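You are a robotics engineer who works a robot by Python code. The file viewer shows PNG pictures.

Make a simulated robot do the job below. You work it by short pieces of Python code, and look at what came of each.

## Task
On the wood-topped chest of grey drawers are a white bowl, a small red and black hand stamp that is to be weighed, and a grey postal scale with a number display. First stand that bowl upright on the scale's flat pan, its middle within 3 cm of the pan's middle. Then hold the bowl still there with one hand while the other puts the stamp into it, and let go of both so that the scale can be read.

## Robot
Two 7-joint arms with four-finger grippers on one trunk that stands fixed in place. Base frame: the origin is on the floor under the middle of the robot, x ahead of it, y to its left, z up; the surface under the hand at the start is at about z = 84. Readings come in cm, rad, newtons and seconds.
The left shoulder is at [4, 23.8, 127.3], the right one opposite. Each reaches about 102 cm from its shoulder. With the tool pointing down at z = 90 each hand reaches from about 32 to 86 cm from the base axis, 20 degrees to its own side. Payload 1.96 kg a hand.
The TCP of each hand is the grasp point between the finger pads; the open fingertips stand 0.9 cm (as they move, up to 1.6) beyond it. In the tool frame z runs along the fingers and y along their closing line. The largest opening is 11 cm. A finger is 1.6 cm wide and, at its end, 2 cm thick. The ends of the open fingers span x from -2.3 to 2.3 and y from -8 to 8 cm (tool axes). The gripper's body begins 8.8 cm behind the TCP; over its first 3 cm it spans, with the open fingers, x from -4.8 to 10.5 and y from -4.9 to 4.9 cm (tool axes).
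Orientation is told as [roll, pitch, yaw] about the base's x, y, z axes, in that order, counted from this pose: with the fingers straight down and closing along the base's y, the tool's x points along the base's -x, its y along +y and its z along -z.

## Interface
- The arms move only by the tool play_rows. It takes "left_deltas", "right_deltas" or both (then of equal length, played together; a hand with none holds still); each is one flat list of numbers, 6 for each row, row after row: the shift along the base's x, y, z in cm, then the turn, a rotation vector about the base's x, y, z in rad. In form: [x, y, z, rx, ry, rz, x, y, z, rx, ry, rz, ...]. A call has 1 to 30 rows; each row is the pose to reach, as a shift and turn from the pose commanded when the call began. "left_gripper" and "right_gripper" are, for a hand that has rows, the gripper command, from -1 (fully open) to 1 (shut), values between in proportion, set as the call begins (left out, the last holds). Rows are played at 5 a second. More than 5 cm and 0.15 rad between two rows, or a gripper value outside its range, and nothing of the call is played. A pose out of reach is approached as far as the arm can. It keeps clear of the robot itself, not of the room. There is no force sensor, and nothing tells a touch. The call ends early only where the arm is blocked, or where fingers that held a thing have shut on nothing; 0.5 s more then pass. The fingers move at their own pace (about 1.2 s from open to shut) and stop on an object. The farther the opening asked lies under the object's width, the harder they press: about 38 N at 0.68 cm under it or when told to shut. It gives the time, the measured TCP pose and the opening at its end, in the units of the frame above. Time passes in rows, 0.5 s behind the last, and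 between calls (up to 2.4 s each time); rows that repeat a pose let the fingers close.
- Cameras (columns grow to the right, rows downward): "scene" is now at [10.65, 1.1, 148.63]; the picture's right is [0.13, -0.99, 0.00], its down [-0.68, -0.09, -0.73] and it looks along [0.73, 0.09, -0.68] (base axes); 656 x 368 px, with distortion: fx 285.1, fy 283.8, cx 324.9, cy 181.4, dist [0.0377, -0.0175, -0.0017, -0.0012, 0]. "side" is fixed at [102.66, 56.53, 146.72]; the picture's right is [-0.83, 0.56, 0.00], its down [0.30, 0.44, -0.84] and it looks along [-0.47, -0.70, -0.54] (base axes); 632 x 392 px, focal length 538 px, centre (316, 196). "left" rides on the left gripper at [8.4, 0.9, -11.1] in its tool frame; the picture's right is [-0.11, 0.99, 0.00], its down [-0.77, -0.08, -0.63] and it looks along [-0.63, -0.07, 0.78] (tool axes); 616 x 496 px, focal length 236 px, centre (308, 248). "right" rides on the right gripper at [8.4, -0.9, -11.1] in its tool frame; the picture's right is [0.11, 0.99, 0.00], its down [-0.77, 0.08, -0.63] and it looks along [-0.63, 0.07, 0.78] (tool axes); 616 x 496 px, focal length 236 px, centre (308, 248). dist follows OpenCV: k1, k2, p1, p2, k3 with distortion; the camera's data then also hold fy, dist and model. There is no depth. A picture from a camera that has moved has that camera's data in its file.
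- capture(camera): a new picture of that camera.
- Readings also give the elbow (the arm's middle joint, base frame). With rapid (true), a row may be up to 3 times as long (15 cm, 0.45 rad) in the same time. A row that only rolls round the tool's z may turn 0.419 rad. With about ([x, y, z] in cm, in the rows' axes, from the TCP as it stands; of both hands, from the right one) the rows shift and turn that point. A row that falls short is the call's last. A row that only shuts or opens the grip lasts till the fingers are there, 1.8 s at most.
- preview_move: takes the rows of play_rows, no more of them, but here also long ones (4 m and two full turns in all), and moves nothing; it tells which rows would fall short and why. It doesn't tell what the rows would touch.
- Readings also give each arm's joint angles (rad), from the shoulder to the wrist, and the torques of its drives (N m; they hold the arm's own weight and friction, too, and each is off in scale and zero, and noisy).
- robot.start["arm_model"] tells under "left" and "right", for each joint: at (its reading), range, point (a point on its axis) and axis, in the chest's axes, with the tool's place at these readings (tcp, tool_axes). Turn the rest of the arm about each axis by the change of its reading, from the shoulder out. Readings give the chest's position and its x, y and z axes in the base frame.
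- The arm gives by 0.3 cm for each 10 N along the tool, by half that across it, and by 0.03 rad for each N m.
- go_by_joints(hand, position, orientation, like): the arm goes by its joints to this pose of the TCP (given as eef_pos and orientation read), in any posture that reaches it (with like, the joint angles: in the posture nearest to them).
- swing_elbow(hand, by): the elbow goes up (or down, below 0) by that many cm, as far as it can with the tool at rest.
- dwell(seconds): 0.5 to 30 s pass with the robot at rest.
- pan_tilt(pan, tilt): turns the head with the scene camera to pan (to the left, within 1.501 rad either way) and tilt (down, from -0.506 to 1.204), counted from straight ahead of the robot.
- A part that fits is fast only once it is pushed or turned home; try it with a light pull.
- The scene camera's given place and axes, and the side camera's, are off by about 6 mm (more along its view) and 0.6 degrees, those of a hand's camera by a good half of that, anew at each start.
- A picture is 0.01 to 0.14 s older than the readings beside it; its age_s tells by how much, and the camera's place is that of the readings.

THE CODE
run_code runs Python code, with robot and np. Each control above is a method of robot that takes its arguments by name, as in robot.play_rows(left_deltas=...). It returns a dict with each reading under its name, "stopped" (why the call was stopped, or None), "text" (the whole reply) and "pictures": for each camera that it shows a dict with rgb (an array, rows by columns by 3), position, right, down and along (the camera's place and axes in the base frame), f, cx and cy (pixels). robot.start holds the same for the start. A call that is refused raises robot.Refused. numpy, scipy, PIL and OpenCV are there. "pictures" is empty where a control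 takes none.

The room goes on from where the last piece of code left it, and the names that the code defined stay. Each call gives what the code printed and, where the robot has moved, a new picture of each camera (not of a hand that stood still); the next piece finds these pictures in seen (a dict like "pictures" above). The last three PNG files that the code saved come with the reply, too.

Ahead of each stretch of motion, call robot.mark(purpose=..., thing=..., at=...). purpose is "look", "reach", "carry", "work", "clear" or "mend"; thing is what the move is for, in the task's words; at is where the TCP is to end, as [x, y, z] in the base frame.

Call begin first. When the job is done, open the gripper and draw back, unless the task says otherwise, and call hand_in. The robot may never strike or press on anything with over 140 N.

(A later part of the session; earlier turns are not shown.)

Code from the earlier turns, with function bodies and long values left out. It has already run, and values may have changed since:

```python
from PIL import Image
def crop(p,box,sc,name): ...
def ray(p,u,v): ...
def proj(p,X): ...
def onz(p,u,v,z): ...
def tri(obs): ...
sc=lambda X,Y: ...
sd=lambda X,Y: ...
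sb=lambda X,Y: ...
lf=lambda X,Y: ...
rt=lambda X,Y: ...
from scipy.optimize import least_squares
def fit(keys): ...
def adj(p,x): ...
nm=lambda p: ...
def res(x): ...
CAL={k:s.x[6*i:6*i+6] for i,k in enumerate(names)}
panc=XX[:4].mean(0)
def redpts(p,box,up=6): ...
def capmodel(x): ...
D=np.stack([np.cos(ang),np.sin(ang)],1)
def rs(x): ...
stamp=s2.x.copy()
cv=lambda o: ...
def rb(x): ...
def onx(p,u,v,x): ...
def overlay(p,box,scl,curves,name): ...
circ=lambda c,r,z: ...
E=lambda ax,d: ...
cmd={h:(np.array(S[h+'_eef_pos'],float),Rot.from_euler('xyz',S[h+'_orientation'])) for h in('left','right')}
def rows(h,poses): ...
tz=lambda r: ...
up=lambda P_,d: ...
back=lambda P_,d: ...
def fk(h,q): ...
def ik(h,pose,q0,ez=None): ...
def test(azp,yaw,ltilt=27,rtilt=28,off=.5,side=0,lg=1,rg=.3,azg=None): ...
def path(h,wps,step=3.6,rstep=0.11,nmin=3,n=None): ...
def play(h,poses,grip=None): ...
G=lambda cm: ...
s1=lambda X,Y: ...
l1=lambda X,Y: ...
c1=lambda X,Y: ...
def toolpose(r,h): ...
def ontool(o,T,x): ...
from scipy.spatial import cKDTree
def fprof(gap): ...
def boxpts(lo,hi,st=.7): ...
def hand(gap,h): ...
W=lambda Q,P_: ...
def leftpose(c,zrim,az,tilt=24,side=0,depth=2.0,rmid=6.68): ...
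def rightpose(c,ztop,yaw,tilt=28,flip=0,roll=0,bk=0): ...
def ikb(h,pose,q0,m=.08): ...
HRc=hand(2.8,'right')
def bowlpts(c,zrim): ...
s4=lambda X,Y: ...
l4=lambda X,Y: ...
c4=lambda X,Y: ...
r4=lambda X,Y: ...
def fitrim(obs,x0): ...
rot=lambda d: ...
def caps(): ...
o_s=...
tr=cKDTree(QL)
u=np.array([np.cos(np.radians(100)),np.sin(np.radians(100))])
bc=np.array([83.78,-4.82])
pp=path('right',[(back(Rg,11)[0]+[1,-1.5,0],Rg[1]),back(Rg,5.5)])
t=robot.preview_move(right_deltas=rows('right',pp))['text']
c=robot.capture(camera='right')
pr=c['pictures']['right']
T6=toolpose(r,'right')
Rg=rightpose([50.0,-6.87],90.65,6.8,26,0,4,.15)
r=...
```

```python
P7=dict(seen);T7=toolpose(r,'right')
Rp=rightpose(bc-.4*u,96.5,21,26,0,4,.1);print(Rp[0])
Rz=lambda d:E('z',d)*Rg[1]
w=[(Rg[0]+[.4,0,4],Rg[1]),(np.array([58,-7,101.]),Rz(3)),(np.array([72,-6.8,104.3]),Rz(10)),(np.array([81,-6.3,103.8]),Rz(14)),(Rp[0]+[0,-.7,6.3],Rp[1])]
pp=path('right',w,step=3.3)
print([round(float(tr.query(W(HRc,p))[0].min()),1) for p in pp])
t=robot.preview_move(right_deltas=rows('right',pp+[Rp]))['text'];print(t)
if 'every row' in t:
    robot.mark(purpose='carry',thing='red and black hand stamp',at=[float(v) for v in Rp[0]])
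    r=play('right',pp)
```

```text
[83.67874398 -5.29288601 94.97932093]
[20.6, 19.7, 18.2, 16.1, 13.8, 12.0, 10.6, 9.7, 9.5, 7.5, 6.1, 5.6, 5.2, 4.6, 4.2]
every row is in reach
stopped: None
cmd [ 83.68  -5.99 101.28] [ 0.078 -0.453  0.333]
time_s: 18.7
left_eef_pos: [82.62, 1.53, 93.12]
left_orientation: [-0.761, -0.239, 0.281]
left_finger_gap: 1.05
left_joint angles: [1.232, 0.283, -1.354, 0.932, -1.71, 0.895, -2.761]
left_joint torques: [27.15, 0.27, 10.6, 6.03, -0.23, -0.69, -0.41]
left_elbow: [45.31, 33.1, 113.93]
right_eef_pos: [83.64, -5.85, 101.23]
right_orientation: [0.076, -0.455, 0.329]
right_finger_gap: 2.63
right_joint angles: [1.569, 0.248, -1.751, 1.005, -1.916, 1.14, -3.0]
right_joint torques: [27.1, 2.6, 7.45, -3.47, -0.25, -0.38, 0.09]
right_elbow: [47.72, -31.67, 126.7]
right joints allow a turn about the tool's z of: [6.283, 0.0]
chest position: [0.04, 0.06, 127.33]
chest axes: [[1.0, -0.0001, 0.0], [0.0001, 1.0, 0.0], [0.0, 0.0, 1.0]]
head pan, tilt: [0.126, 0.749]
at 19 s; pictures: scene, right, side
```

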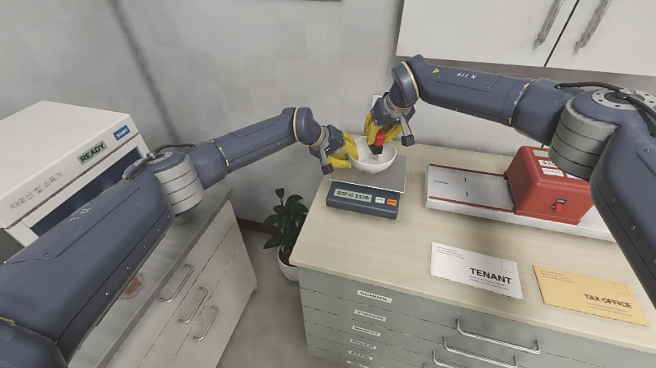

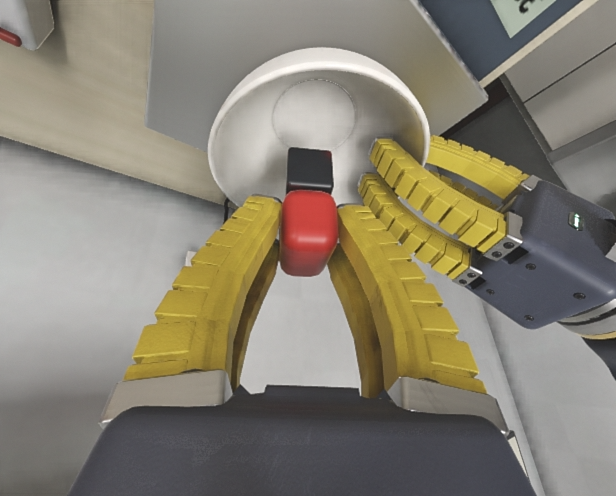

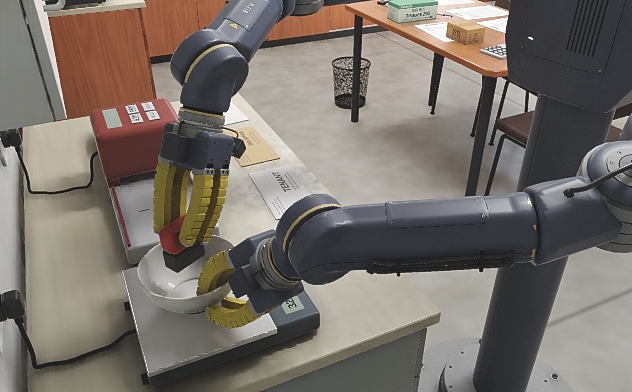

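```python
T8=toolpose(r,'right');C8=caps()
crop(C8['right'],(195,35,445,255),5,'a.png')
crop(C8['side'],(125,170,265,335),7,'b.png')
Image.fromarray(C8['left']['rgb']).resize((1232,992),Image.BICUBIC).save('c.png')
```

```text
at 19 s; pictures: a.png, b.png, c.png
```

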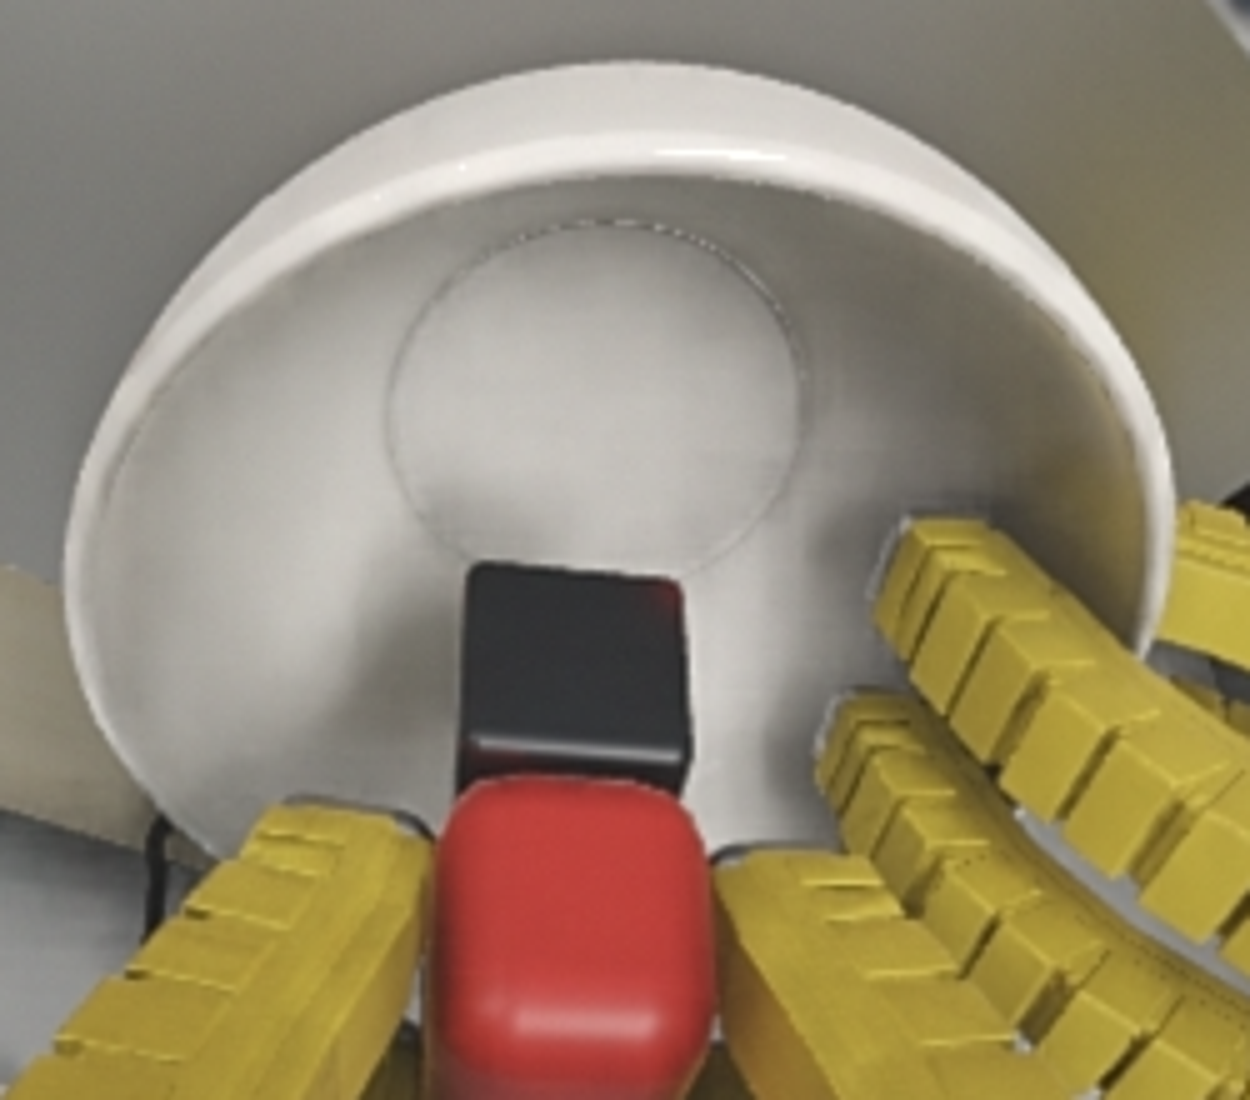

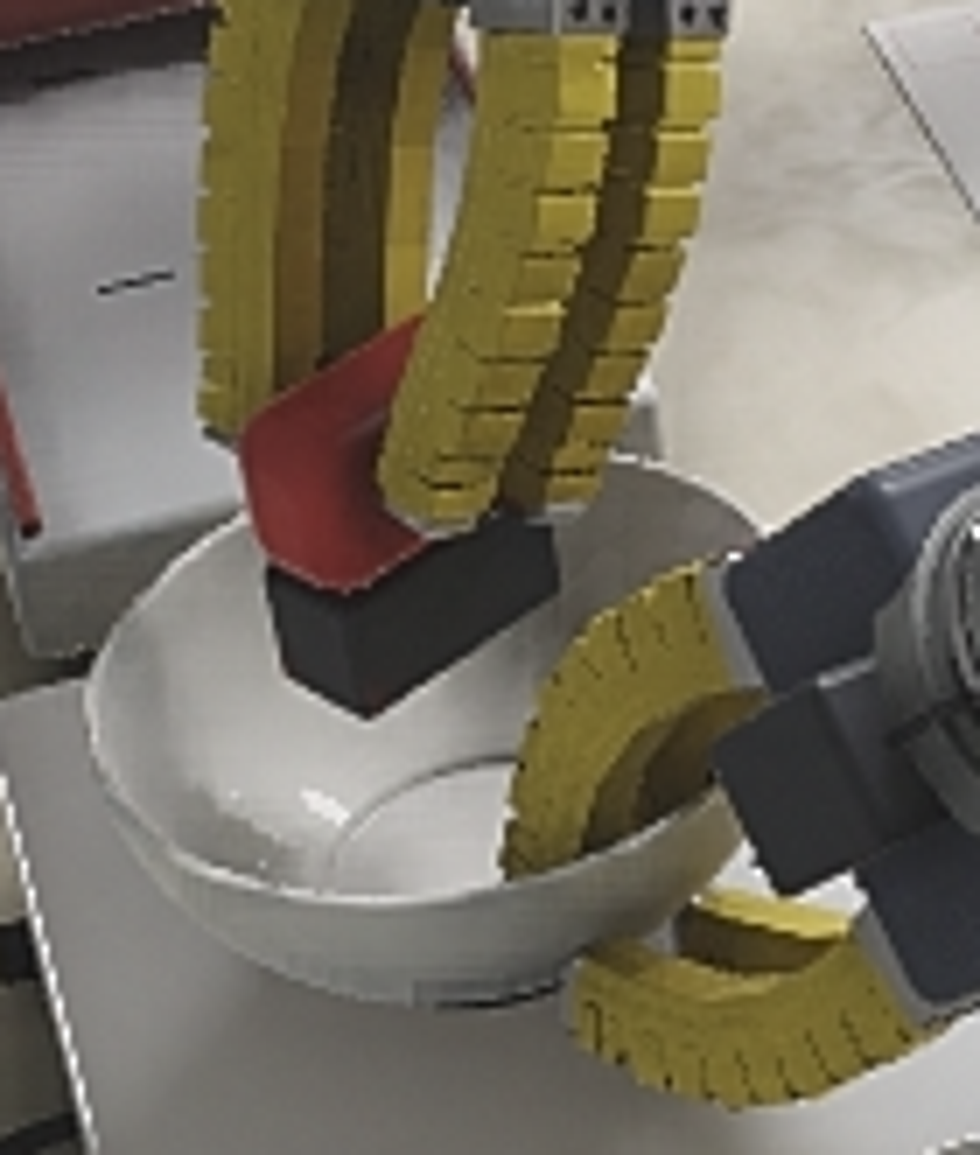

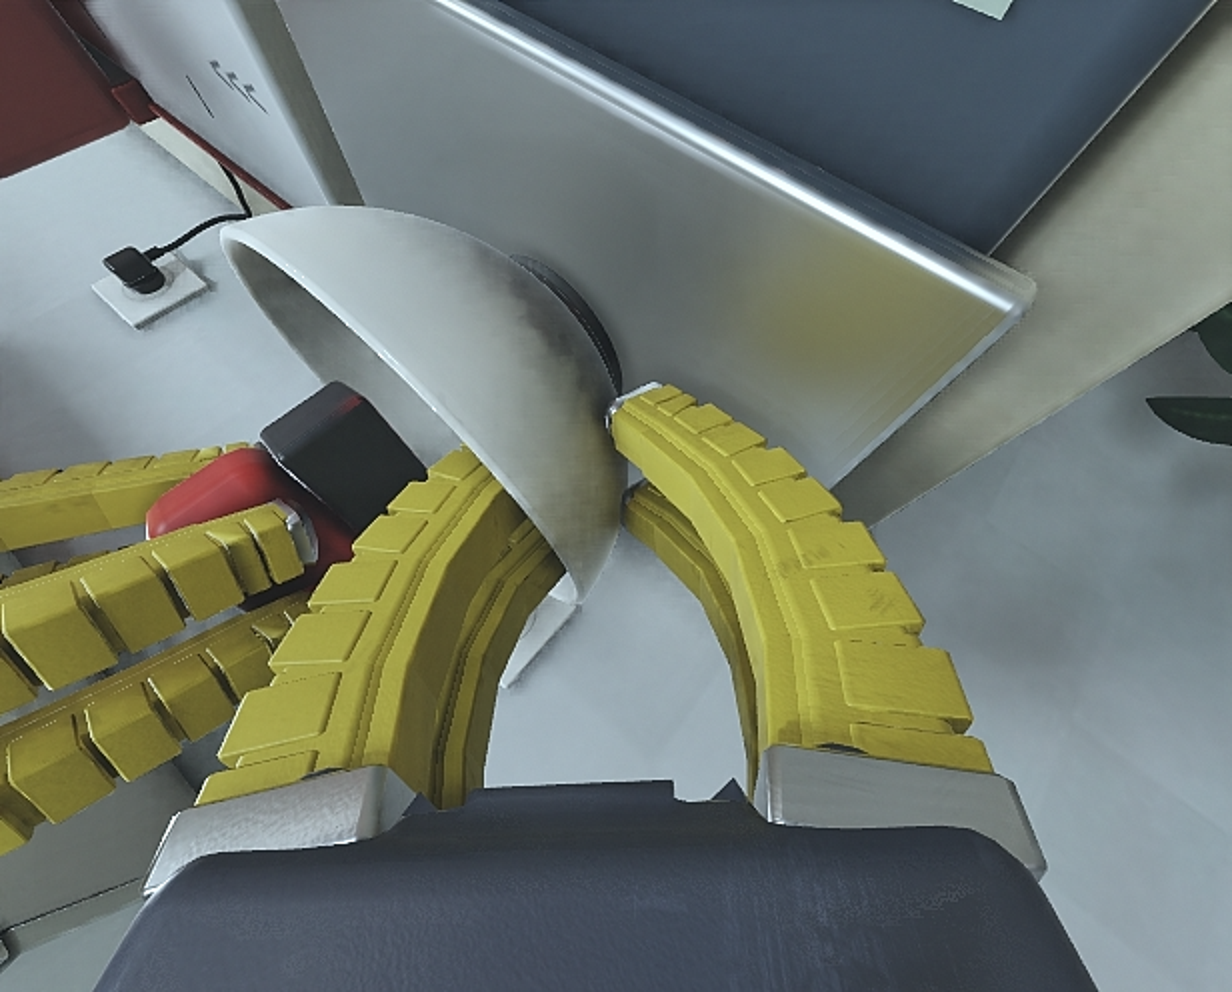

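```python
r8=lambda X,Y:(C8['right'],195+X/5,35+Y/5)
s8=lambda X,Y:(C8['side'],125+X/7,170+Y/7)
l8=lambda X,Y:(C8['left'],X/2,Y/2)
br=[r8(*q) for q in [(388,410),(420,320),(500,246),(610,221),(720,255),(785,325),(804,400),(775,505),(720,562),(410,495),(455,552)]]
bs=[s8(*q) for q in [(329,875),(355,823),(420,778),(500,759)]]
for ob in (br+bs,):
    s_=least_squares(lambda x:[np.hypot(*(onz(*o,x[2])[:2]-x[:2]))-x[3] for o in ob],[83.5,-5,89.6,3.4]);print('floor',s_.x.round(2),np.std(s_.fun))
A=tri([r8(684,580),s8(560,592),l8(362,392)]);B=tri([r8(468,561),l8(335,379)]);Cc=tri([s8(369,719),l8(428,470)])
print('nearL',A,'nearR',B,'farL',Cc)
for z in(95.8,96.0):
    q=np.array([onz(*s8(*k),z) for k in[(560,592),(369,719),(283,670)]]);print(q.round(2),(q[0]+q[2])/2)
print('rim',fitrim([r8(*q) for q in [(80,570),(130,415),(250,278),(420,185),(640,153),(860,185),(1030,285),(1130,420),(1157,560),(100,710),(170,815)]]+o_s,[83.5,-5,95.4,0,0])[:2])
print('left tips',tri([r8(815,765),s8(500,858)]),onz(*r8(870,600),92.6))
```

```text
floor [84.05 -4.83 89.76  3.46] 0.08458812694293494
nearL (array([81.11, -5.47, 95.9 ]), [0.19, 0.21, 0.28]) nearR (array([81.94, -8.02, 96.02]), [0.13, 0.13]) farL (array([85.62, -5.34, 95.19]), [0.67, 0.67])
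[[81.25 -5.33 95.8 ]
 [86.22 -3.65 95.8 ]
 [87.13 -6.12 95.8 ]] [84.18907483 -5.72672644 95.8       ]
[[81.33 -5.09 96.  ]
 [86.28 -3.41 96.  ]
 [87.19 -5.87 96.  ]] [84.26211689 -5.48175701 96.        ]
rim (array([ 8.39863872e+01, -4.85935020e+00,  9.55951105e+01,  5.66636723e-03,
        2.51446829e-03]), np.float64(0.11474918520729008))
left tips (array([ 8.513e+01, -4.000e-02,  9.422e+01]), [0.05, 0.05]) [82.87929114 -0.44854846 92.6       ]
at 19 s; pictures: none, as the robot has not moved
```

```python
p0,r0=cmd['right']
Rp=(p0+[0.0,.62,-6.1],E('z',-1.5)*r0)
fz=[.1,.3,.55,.76,.9,.97,1];fx=[.1,.35,.65,.88,1,1,1]
pp=[(p0+(Rp[0]-p0)*[b,b,a],E('z',-1.5*b)*r0) for a,b in zip(fz,fx)]
t=robot.preview_move(right_deltas=rows('right',pp))['text'];print(t)
if 'every row' in t:
    robot.mark(purpose='carry',thing='red and black hand stamp',at=[float(v) for v in Rp[0]])
    r=play('right',pp)
    C9=caps()
    im=Image.new('RGB',(1200,800))
    for i,c_ in enumerate((C8,C9)):
        im.paste(Image.fromarray(c_['scene']['rgb']).crop((325,180,385,210)).resize((600,300),Image.BICUBIC),(600*i,0))
        im.paste(Image.fromarray(c_['side']['rgb']).crop((265,275,325,325)).resize((600,500),Image.BICUBIC).rotate(-120),(600*i,300))
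    im.save('a.png');crop(C9['side'],(125,190,265,335),7,'b.png')
    Image.fromarray(C9['left']['rgb']).save('c.png')
```

```text
every row is in reach
stopped: None
cmd [83.68 -5.37 95.18] [ 0.078 -0.453  0.306]
time_s: 20.5
left_eef_pos: [82.62, 1.53, 93.12]
left_orientation: [-0.763, -0.24, 0.283]
left_finger_gap: 1.05
left_joint angles: [1.232, 0.283, -1.354, 0.932, -1.71, 0.895, -2.761]
left_joint torques: [27.08, 0.55, 10.72, 6.47, -0.19, -0.68, -0.36]
left_elbow: [45.31, 33.1, 113.93]
right_eef_pos: [83.72, -5.35, 95.26]
right_orientation: [0.079, -0.454, 0.304]
right_finger_gap: 2.63
right_joint angles: [1.487, 0.216, -1.763, 0.951, -1.944, 1.065, -2.95]
right_joint torques: [26.68, 1.3, 7.75, -2.46, -0.22, -0.33, 0.02]
right_elbow: [47.7, -30.28, 123.14]
right joints allow a turn about the tool's z of: [6.283, 0.0]
chest position: [0.04, 0.06, 127.33]
chest axes: [[1.0, 0.0, 0.0], [0.0, 1.0, 0.0], [0.0, 0.0, 1.0]]
head pan, tilt: [0.126, 0.749]
at 20 s; pictures: scene, right, side, a.png, b.png, c.png
```

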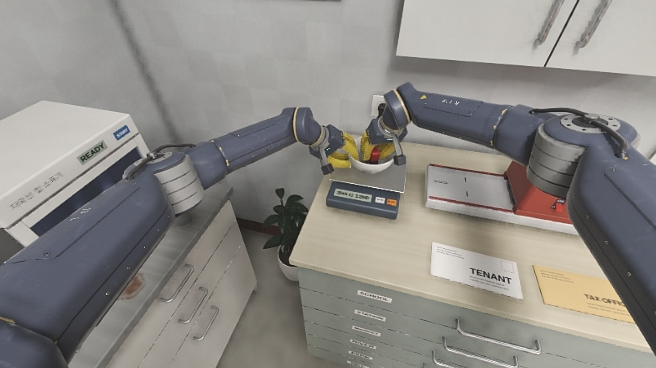

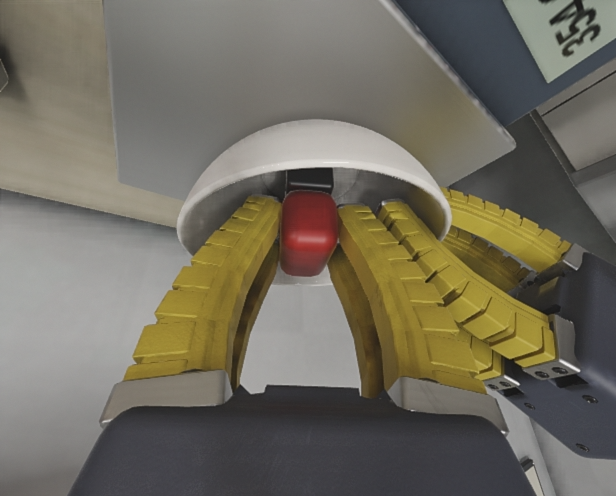

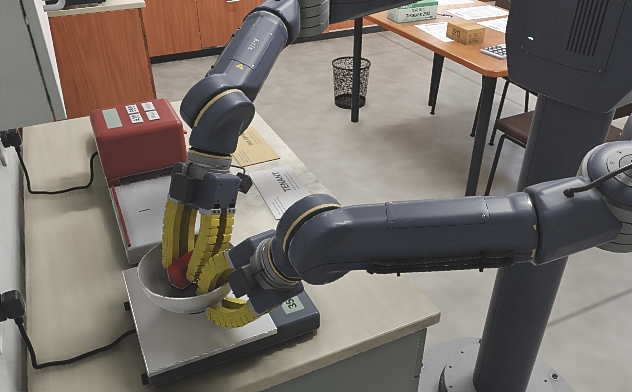

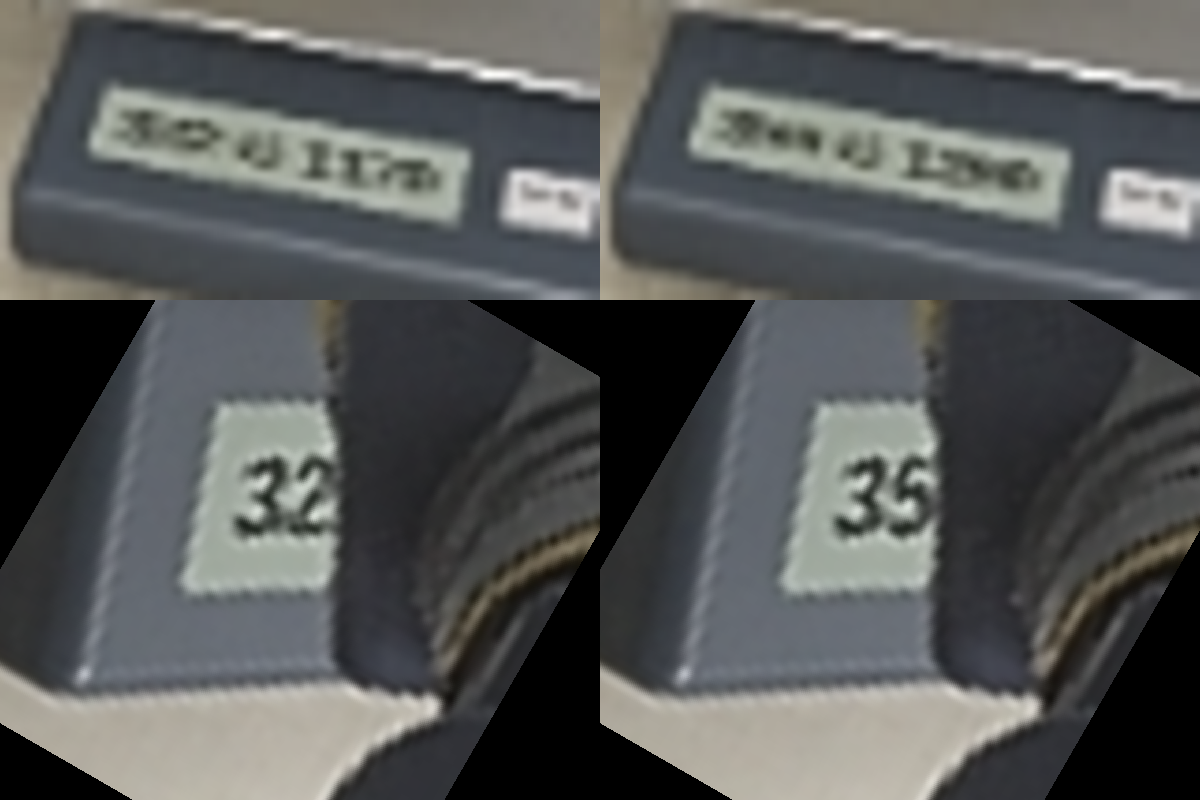

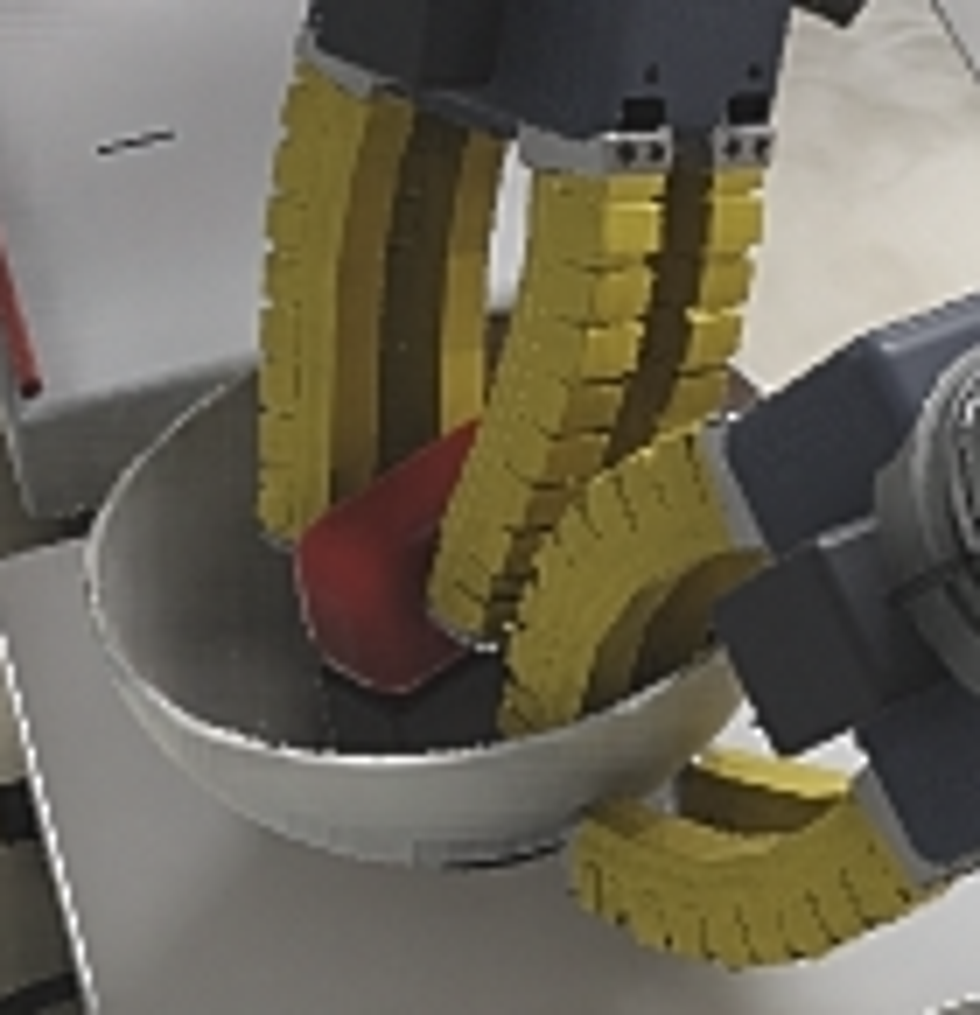

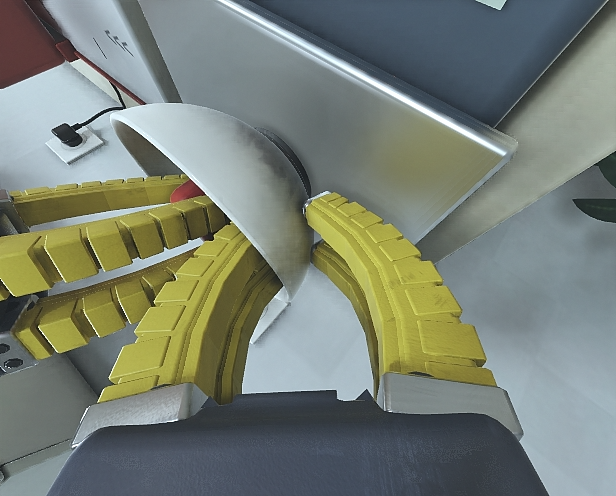

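```python
Rp2=up(Rp,-.15)
robot.mark(purpose='clear',thing='red and black hand stamp',at=[float(v) for v in Rp2[0]])
r=play('right',[Rp2]*3,G(3.95))
```

```text
stopped: None
cmd [83.68 -5.37 95.03] [ 0.078 -0.453  0.306]
time_s: 21.1
left_eef_pos: [82.62, 1.53, 93.12]
left_orientation: [-0.763, -0.24, 0.283]
left_finger_gap: 1.05
left_joint angles: [1.232, 0.283, -1.354, 0.932, -1.71, 0.895, -2.761]
left_joint torques: [27.26, 0.21, 10.7, 6.17, -0.15, -0.67, -0.32]
left_elbow: [45.31, 33.1, 113.93]
right_eef_pos: [83.86, -5.36, 95.16]
right_orientation: [0.079, -0.454, 0.304]
right_finger_gap: 4.09
right_joint angles: [1.484, 0.215, -1.763, 0.948, -1.944, 1.063, -2.951]
right_joint torques: [26.48, 2.88, 7.21, -2.82, -0.27, -0.33, -0.02]
right_elbow: [47.92, -30.11, 122.89]
right joints allow a turn about the tool's z of: [6.283, 0.0]
chest position: [0.04, 0.06, 127.33]
chest axes: [[1.0, 0.0, 0.0], [0.0, 1.0, 0.0], [0.0, 0.0, 1.0]]
head pan, tilt: [0.126, 0.749]
at 21 s; pictures: scene, right, side
```

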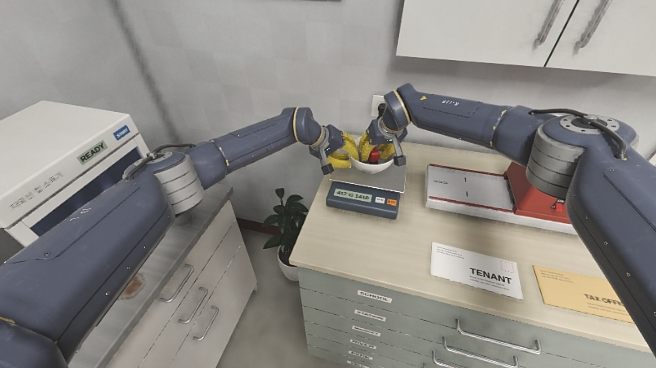

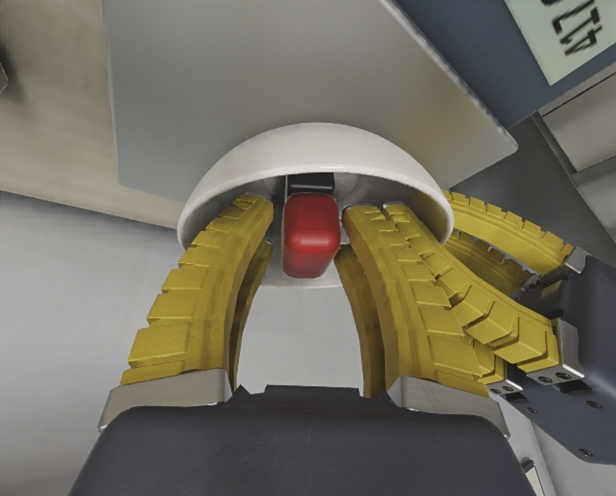

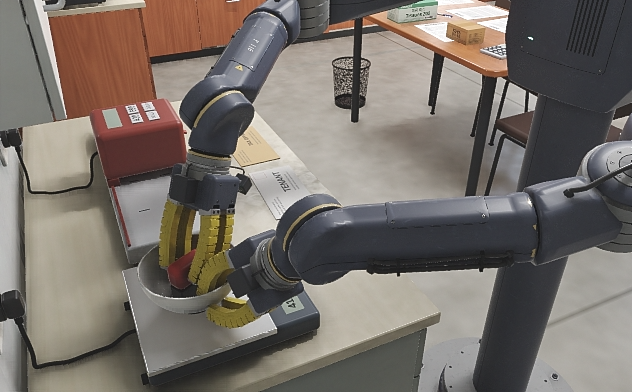

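```python
p0,r0=cmd['right'];f_=E('z',19.5).apply([1,0,0])
wR=[(p0-1.2*f_+[0,0,4],r0),(p0-4.5*f_+[0,-1.2,9.5],E('z',-3)*r0)]
ppR=path('right',wR,n=5)
tb=cKDTree(bowlpts([83.9,-4.85],95.6))
stp=E('z',19.5).apply(boxpts([-2.86,-1.4,0],[2.86,1.4,6.5],.3))+[84.1,-5.1,89.75];ts=cKDTree(stp)
H41=hand(4.1,'right')
print([[round(float(t_.query(W(H41,p))[0].min()),2) for t_ in(tr,tb,ts)] for p in [cmd['right']]+ppR])
pl,rl=cmd['left'];ul=np.array([np.cos(np.radians(103)),np.sin(np.radians(103)),0])
wL=[(pl+1.9*ul+[0,0,4],rl),(pl+4.5*ul+[-1.5,0,8],rl)]
ppL=path('left',wL,n=12);H38=hand(3.8,'left')
print([[round(float(t_.query(W(H38,p))[0].min()),2) for t_ in(tb,ts)]+[round(float(W(H38,p)[:,2].min()),1)] for p in [cmd['left']]+ppL])
Rend=(np.array([62,-21,110.]),E('z',5)*E('y',-15));Lend=(np.array([63,20,109.]),E('z',8)*E('x',-15)*E('y',-10))
print(robot.preview_move(right_deltas=rows('right',ppR+[Rend]))['text'],robot.preview_move(left_deltas=rows('left',ppL+[Lend]))['text'])
```

```text
[[1.14, 0.8, 0.47], [1.37, 1.27, 0.6], [2.07, 2.07, 0.98], [3.78, 3.69, 4.28], [5.49, 5.54, 6.49], [6.45, 6.54, 7.56]]
[[0.51, 1.77, 89.3], [0.56, 1.89, 89.6], [0.72, 2.14, 90.2], [0.78, 2.62, 91.1], [0.99, 3.22, 92.0], [1.39, 3.86, 92.8], [2.04, 4.6, 93.6], [2.58, 5.43, 94.4], [3.29, 6.31, 95.1], [4.12, 7.22, 95.9], [5.01, 8.15, 96.6], [5.59, 8.77, 97.1], [5.89, 9.09, 97.3]]
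every row is in reach every row is in reach
at 21 s; pictures: scene, side
```

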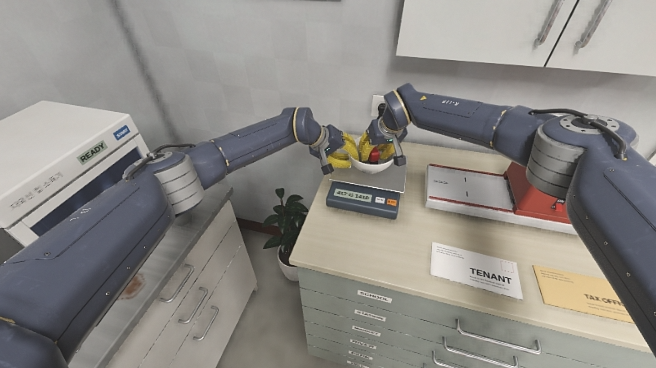

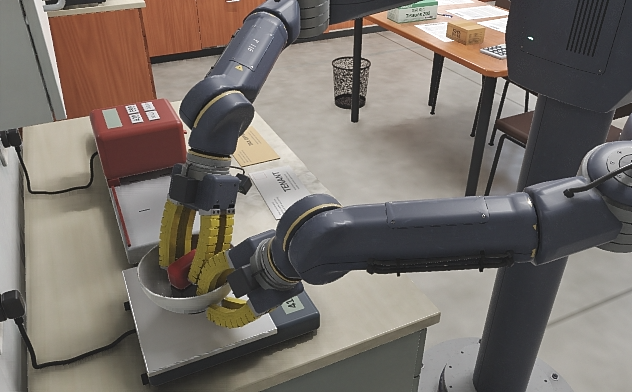

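```python
robot.mark(purpose='clear',thing='red and black hand stamp',at=[float(v) for v in Rend[0]])
r=play('right',ppR)
if r['stopped'] is None:
    Ls_=[cmd['left']]*4+path('left',wL,n=6)
    Rs_=path('right',[Rend],n=10)
    robot.mark(purpose='clear',thing='white bowl',at=[float(v) for v in Ls_[-1][0]])
    r=robot.play_rows(left_deltas=rows('left',Ls_),right_deltas=rows('right',Rs_),left_gripper=G(3.4),right_gripper=-1)
    cmd['left']=Ls_[-1];cmd['right']=Rs_[-1]
    print(r['stopped'],r['text'])
```

```text
stopped: None
cmd [ 79.44  -8.08 104.53] [ 0.078 -0.453  0.254]
time_s: 22.5
left_eef_pos: [82.61, 1.53, 93.12]
left_orientation: [-0.763, -0.24, 0.283]
left_finger_gap: 1.05
left_joint angles: [1.232, 0.283, -1.354, 0.932, -1.71, 0.895, -2.761]
left_joint torques: [27.78, 0.42, 10.93, 6.23, -0.17, -0.7, -0.34]
left_elbow: [45.31, 33.1, 113.93]
right_eef_pos: [79.57, -8.19, 104.47]
right_orientation: [0.075, -0.455, 0.26]
right_finger_gap: 4.09
right_joint angles: [1.653, 0.367, -1.794, 1.274, -1.997, 1.176, -2.766]
right_joint torques: [24.99, 1.54, 8.7, -3.99, -0.33, -0.17, 0.21]
right_elbow: [46.43, -36.65, 130.15]
right joints allow a turn about the tool's z of: [6.283, -0.175]
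chest position: [0.03, 0.06, 127.33]
chest axes: [[1.0, 0.0001, 0.0001], [-0.0001, 1.0, 0.0], [-0.0001, 0.0, 1.0]]
head pan, tilt: [0.126, 0.749]
None time_s: 25.0
left_eef_pos: [80.23, 5.86, 100.96]
left_orientation: [-0.755, -0.242, 0.283]
left_finger_gap: 3.51
left_joint angles: [1.33, 0.45, -1.384, 1.197, -1.759, 0.965, -2.604]
left_joint torques: [25.61, 1.29, 13.12, 4.52, -0.09, -0.61, -0.39]
left_elbow: [43.85, 40.21, 117.79]
right_eef_pos: [61.97, -21.12, 109.99]
right_orientation: [0.006, -0.264, 0.086]
right_finger_gap: 11.03
right_joint angles: [1.885, 0.717, -1.888, 1.878, -2.049, 1.503, -2.505]
right_joint torques: [19.77, -0.81, 9.19, -5.32, -0.31, 0.19, 0.02]
right_elbow: [37.9, -50.79, 137.13]
left joints allow a turn about the tool's z of: [0.349, -6.109]
right joints allow a turn about the tool's z of: [6.109, -0.524]
chest position: [0.04, 0.06, 127.33]
chest axes: [[1.0, 0.0, 0.0], [0.0, 1.0, 0.0], [0.0, 0.0, 1.0]]
head pan, tilt: [0.126, 0.749]
at 25 s; pictures: scene, right, left, side
```

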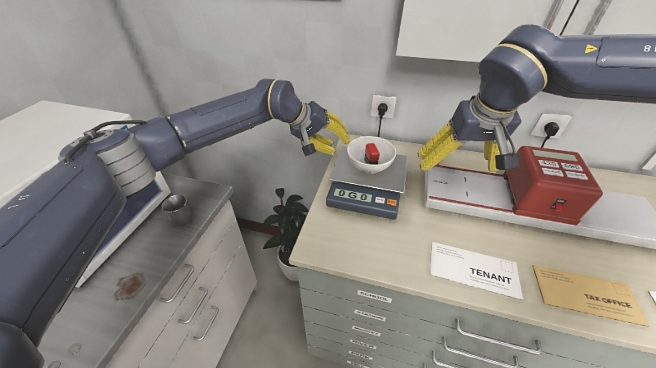

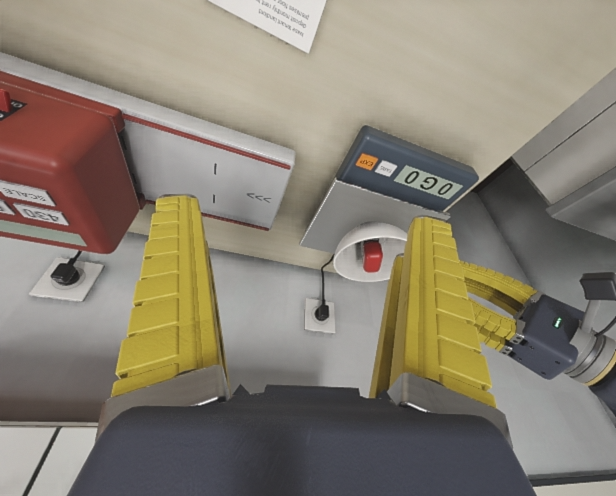

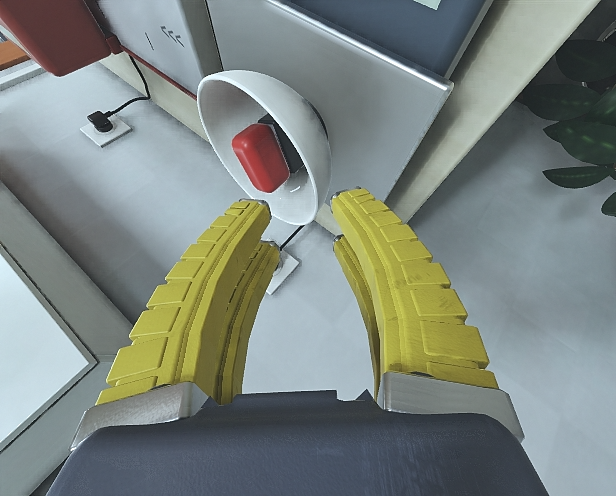

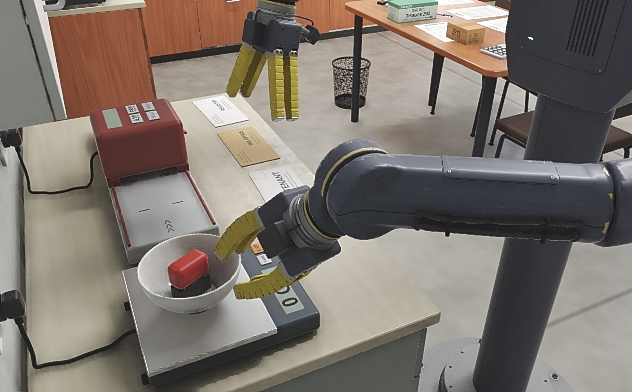

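```python
Lend=(np.array([64,18,109.]),E('z',10)*E('x',-18)*E('y',-12))
robot.mark(purpose='clear',thing='white bowl',at=[float(v) for v in Lend[0]])
r=play('left',path('left',[Lend]),-1)
CA=caps()
crop(CA['side'],(110,215,335,392),5,'a.png')
crop(CA['scene'],(315,120,415,230),9,'b.png')
```

```text
stopped: None
cmd [ 64.  18. 109.] [-0.321 -0.199  0.24 ]
time_s: 27.3
left_eef_pos: [63.93, 18.25, 108.92]
left_orientation: [-0.322, -0.206, 0.242]
left_finger_gap: 11.0
left_joint angles: [1.669, 0.768, -1.635, 1.82, -2.011, 1.408, -2.267]
left_joint torques: [20.7, -1.74, 13.16, 0.08, -0.37, -0.38, -0.4]
left_elbow: [38.01, 52.12, 130.57]
right_eef_pos: [62.0, -21.16, 109.97]
right_orientation: [0.004, -0.262, 0.086]
right_finger_gap: 11.03
right_joint angles: [1.885, 0.717, -1.888, 1.874, -2.046, 1.503, -2.508]
right_joint torques: [19.23, -0.43, 9.03, -3.92, -0.3, 0.19, 0.22]
right_elbow: [37.9, -50.79, 137.13]
left joints allow a turn about the tool's z of: [0.698, -5.76]
chest position: [0.03, 0.08, 127.33]
chest axes: [[1.0, 0.0, 0.0], [0.0, 1.0, -0.0002], [0.0, 0.0002, 1.0]]
head pan, tilt: [0.126, 0.749]
at 27 s; pictures: scene, left, side, a.png, b.png
```

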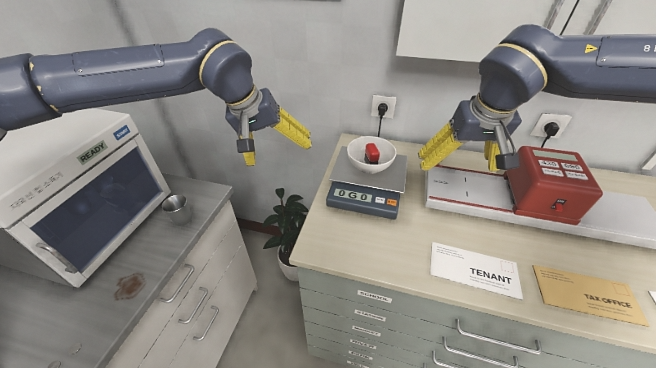

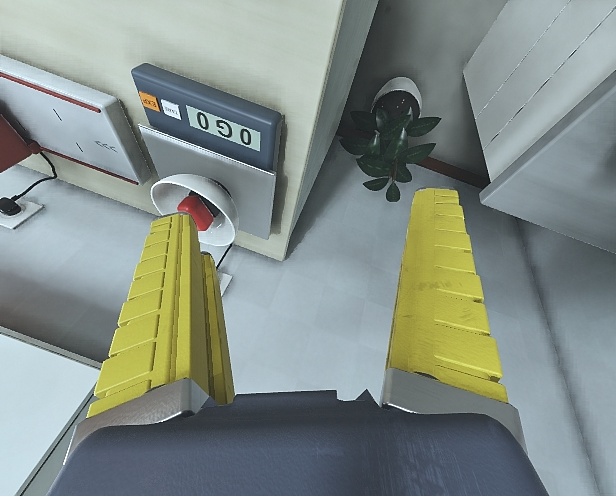

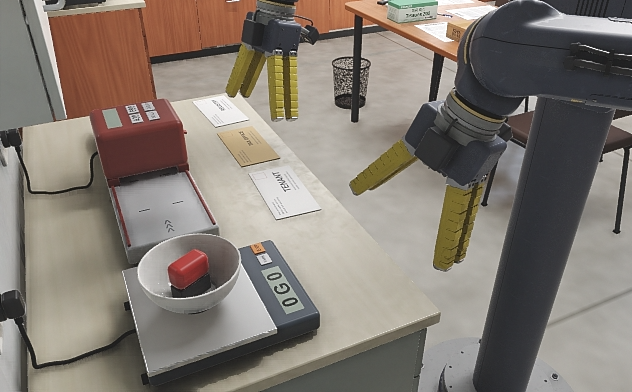

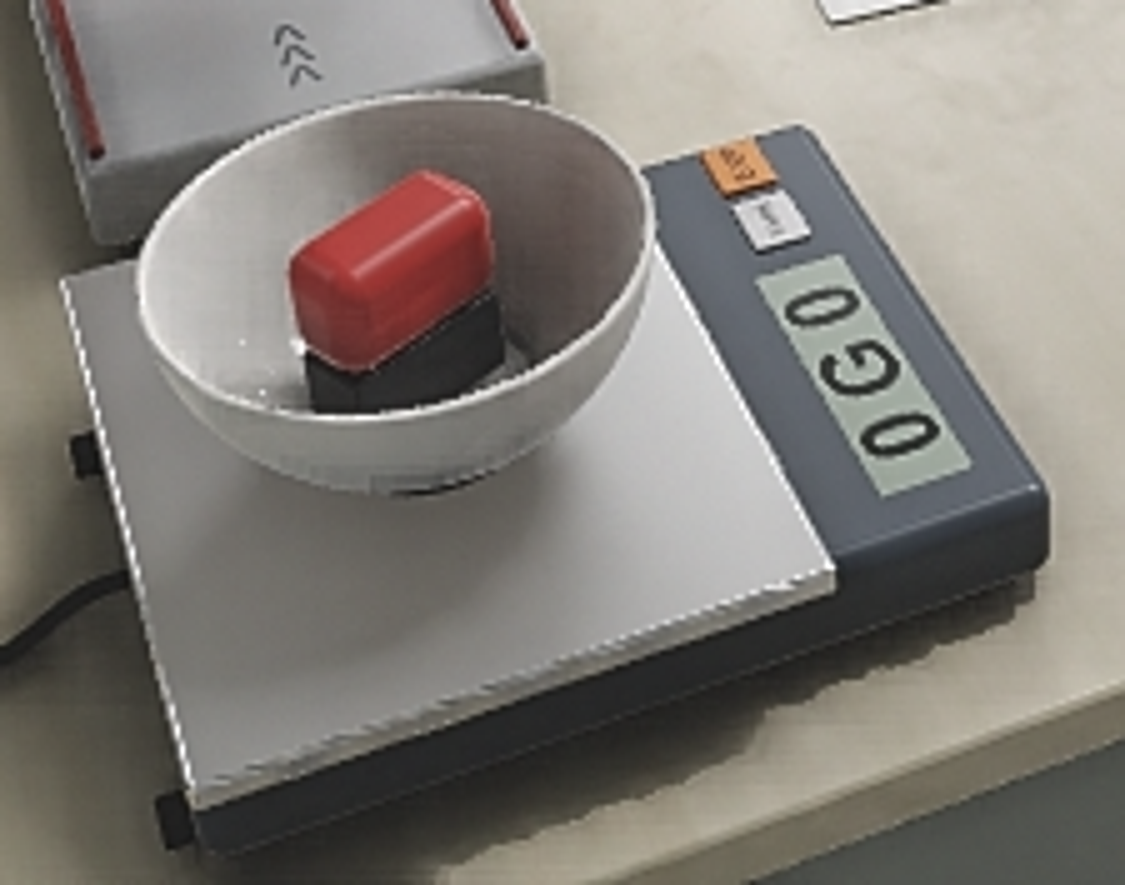

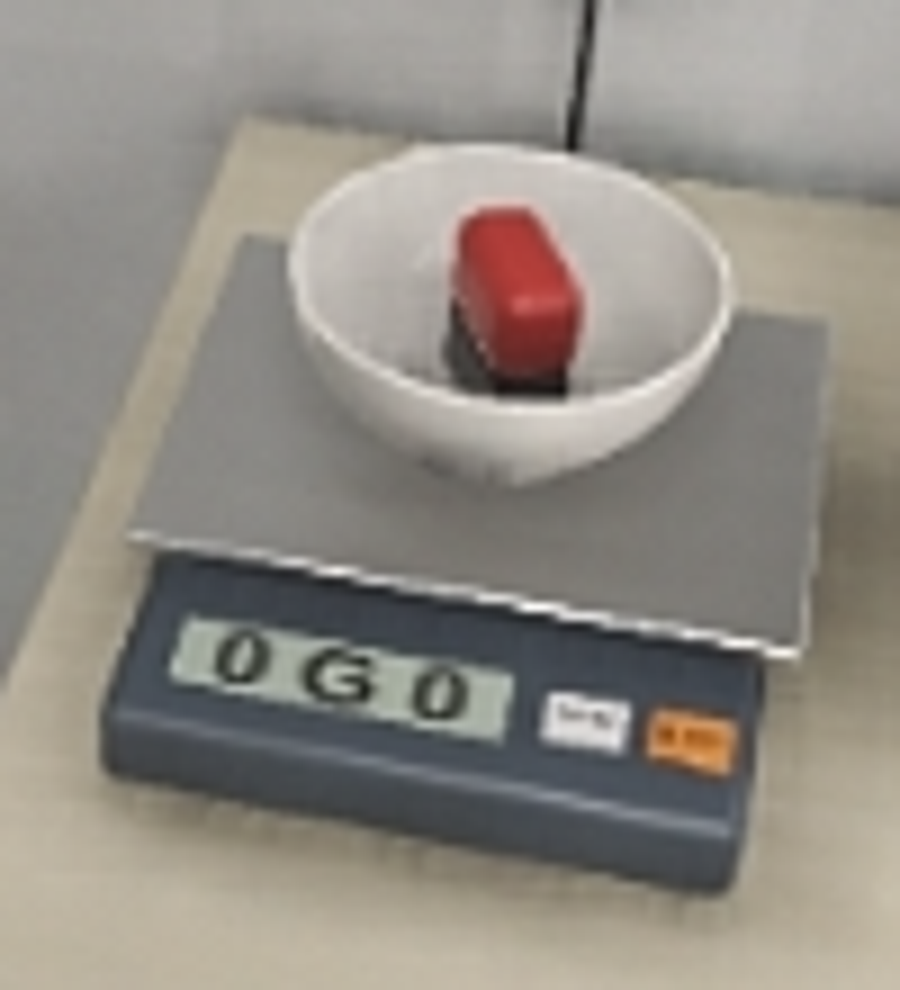

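```python
sA=lambda X,Y:(CA['side'],110+X/5,215+Y/5)
cA=lambda X,Y:(CA['scene'],315+X/9,120+Y/9)
ob=[sA(*q) for q in [(141,287),(165,225),(230,160),(330,110),(440,94),(550,110),(625,158),(652,225),(625,305),(555,365),(460,402),(350,419),(240,405),(170,355)]]+[cA(*q) for q in [(292,262),(325,195),(410,157),(510,148),(620,168),(700,220),(730,290),(700,350),(620,392),(520,404),(410,382),(325,330)]]
xA,e,_=fitrim(ob,[83.5,-5,95.4,0,0]);print(xA.round(3).tolist(),round(e,2),'tilt deg',np.degrees(np.hypot(*xA[3:])).round(1),'off pan middle',np.linalg.norm(xA[:2]-panc[:2]).round(2))
robot.dwell(seconds=1.5)
crop(robot.capture(camera='side')['pictures']['side'],(110,215,335,392),4,'a.png')
```

```text
[83.858, -4.729, 95.605, -0.009, -0.001] 0.05 tilt deg 0.5 off pan middle 0.3
at 29 s; pictures: scene, side, a.png
```

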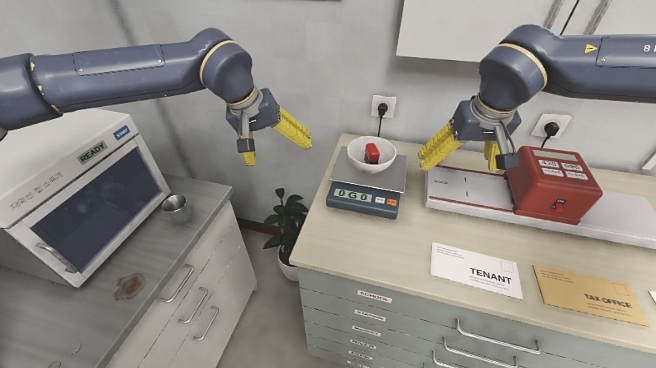

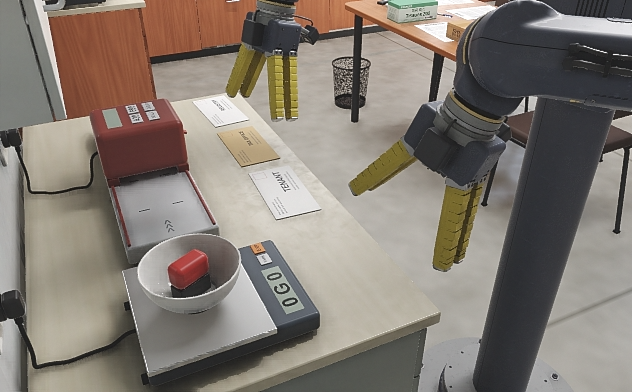

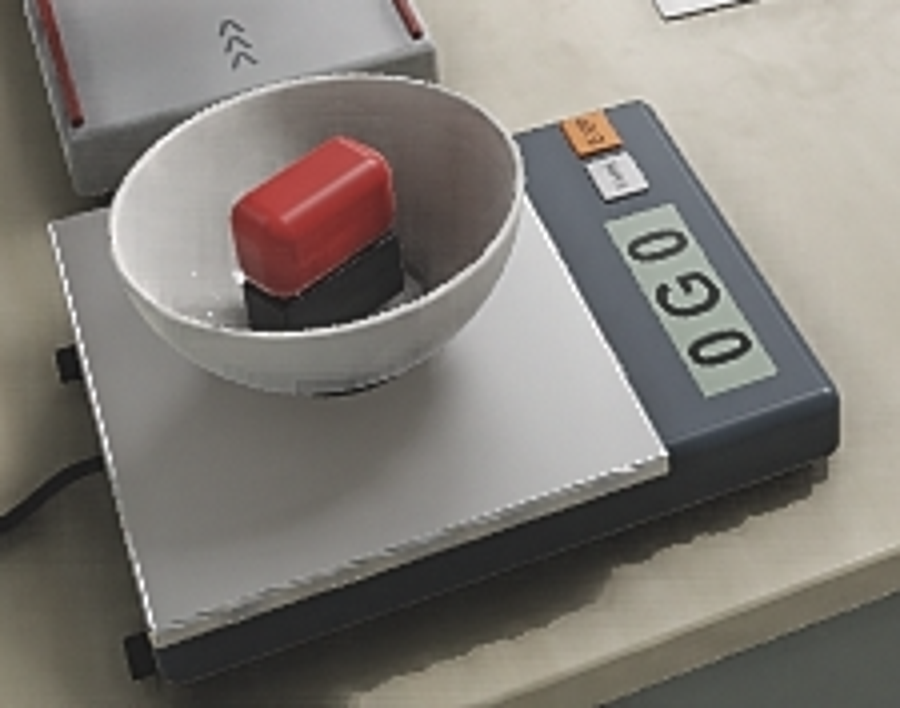

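Request:
hand_in()

```text
Handed in.
```

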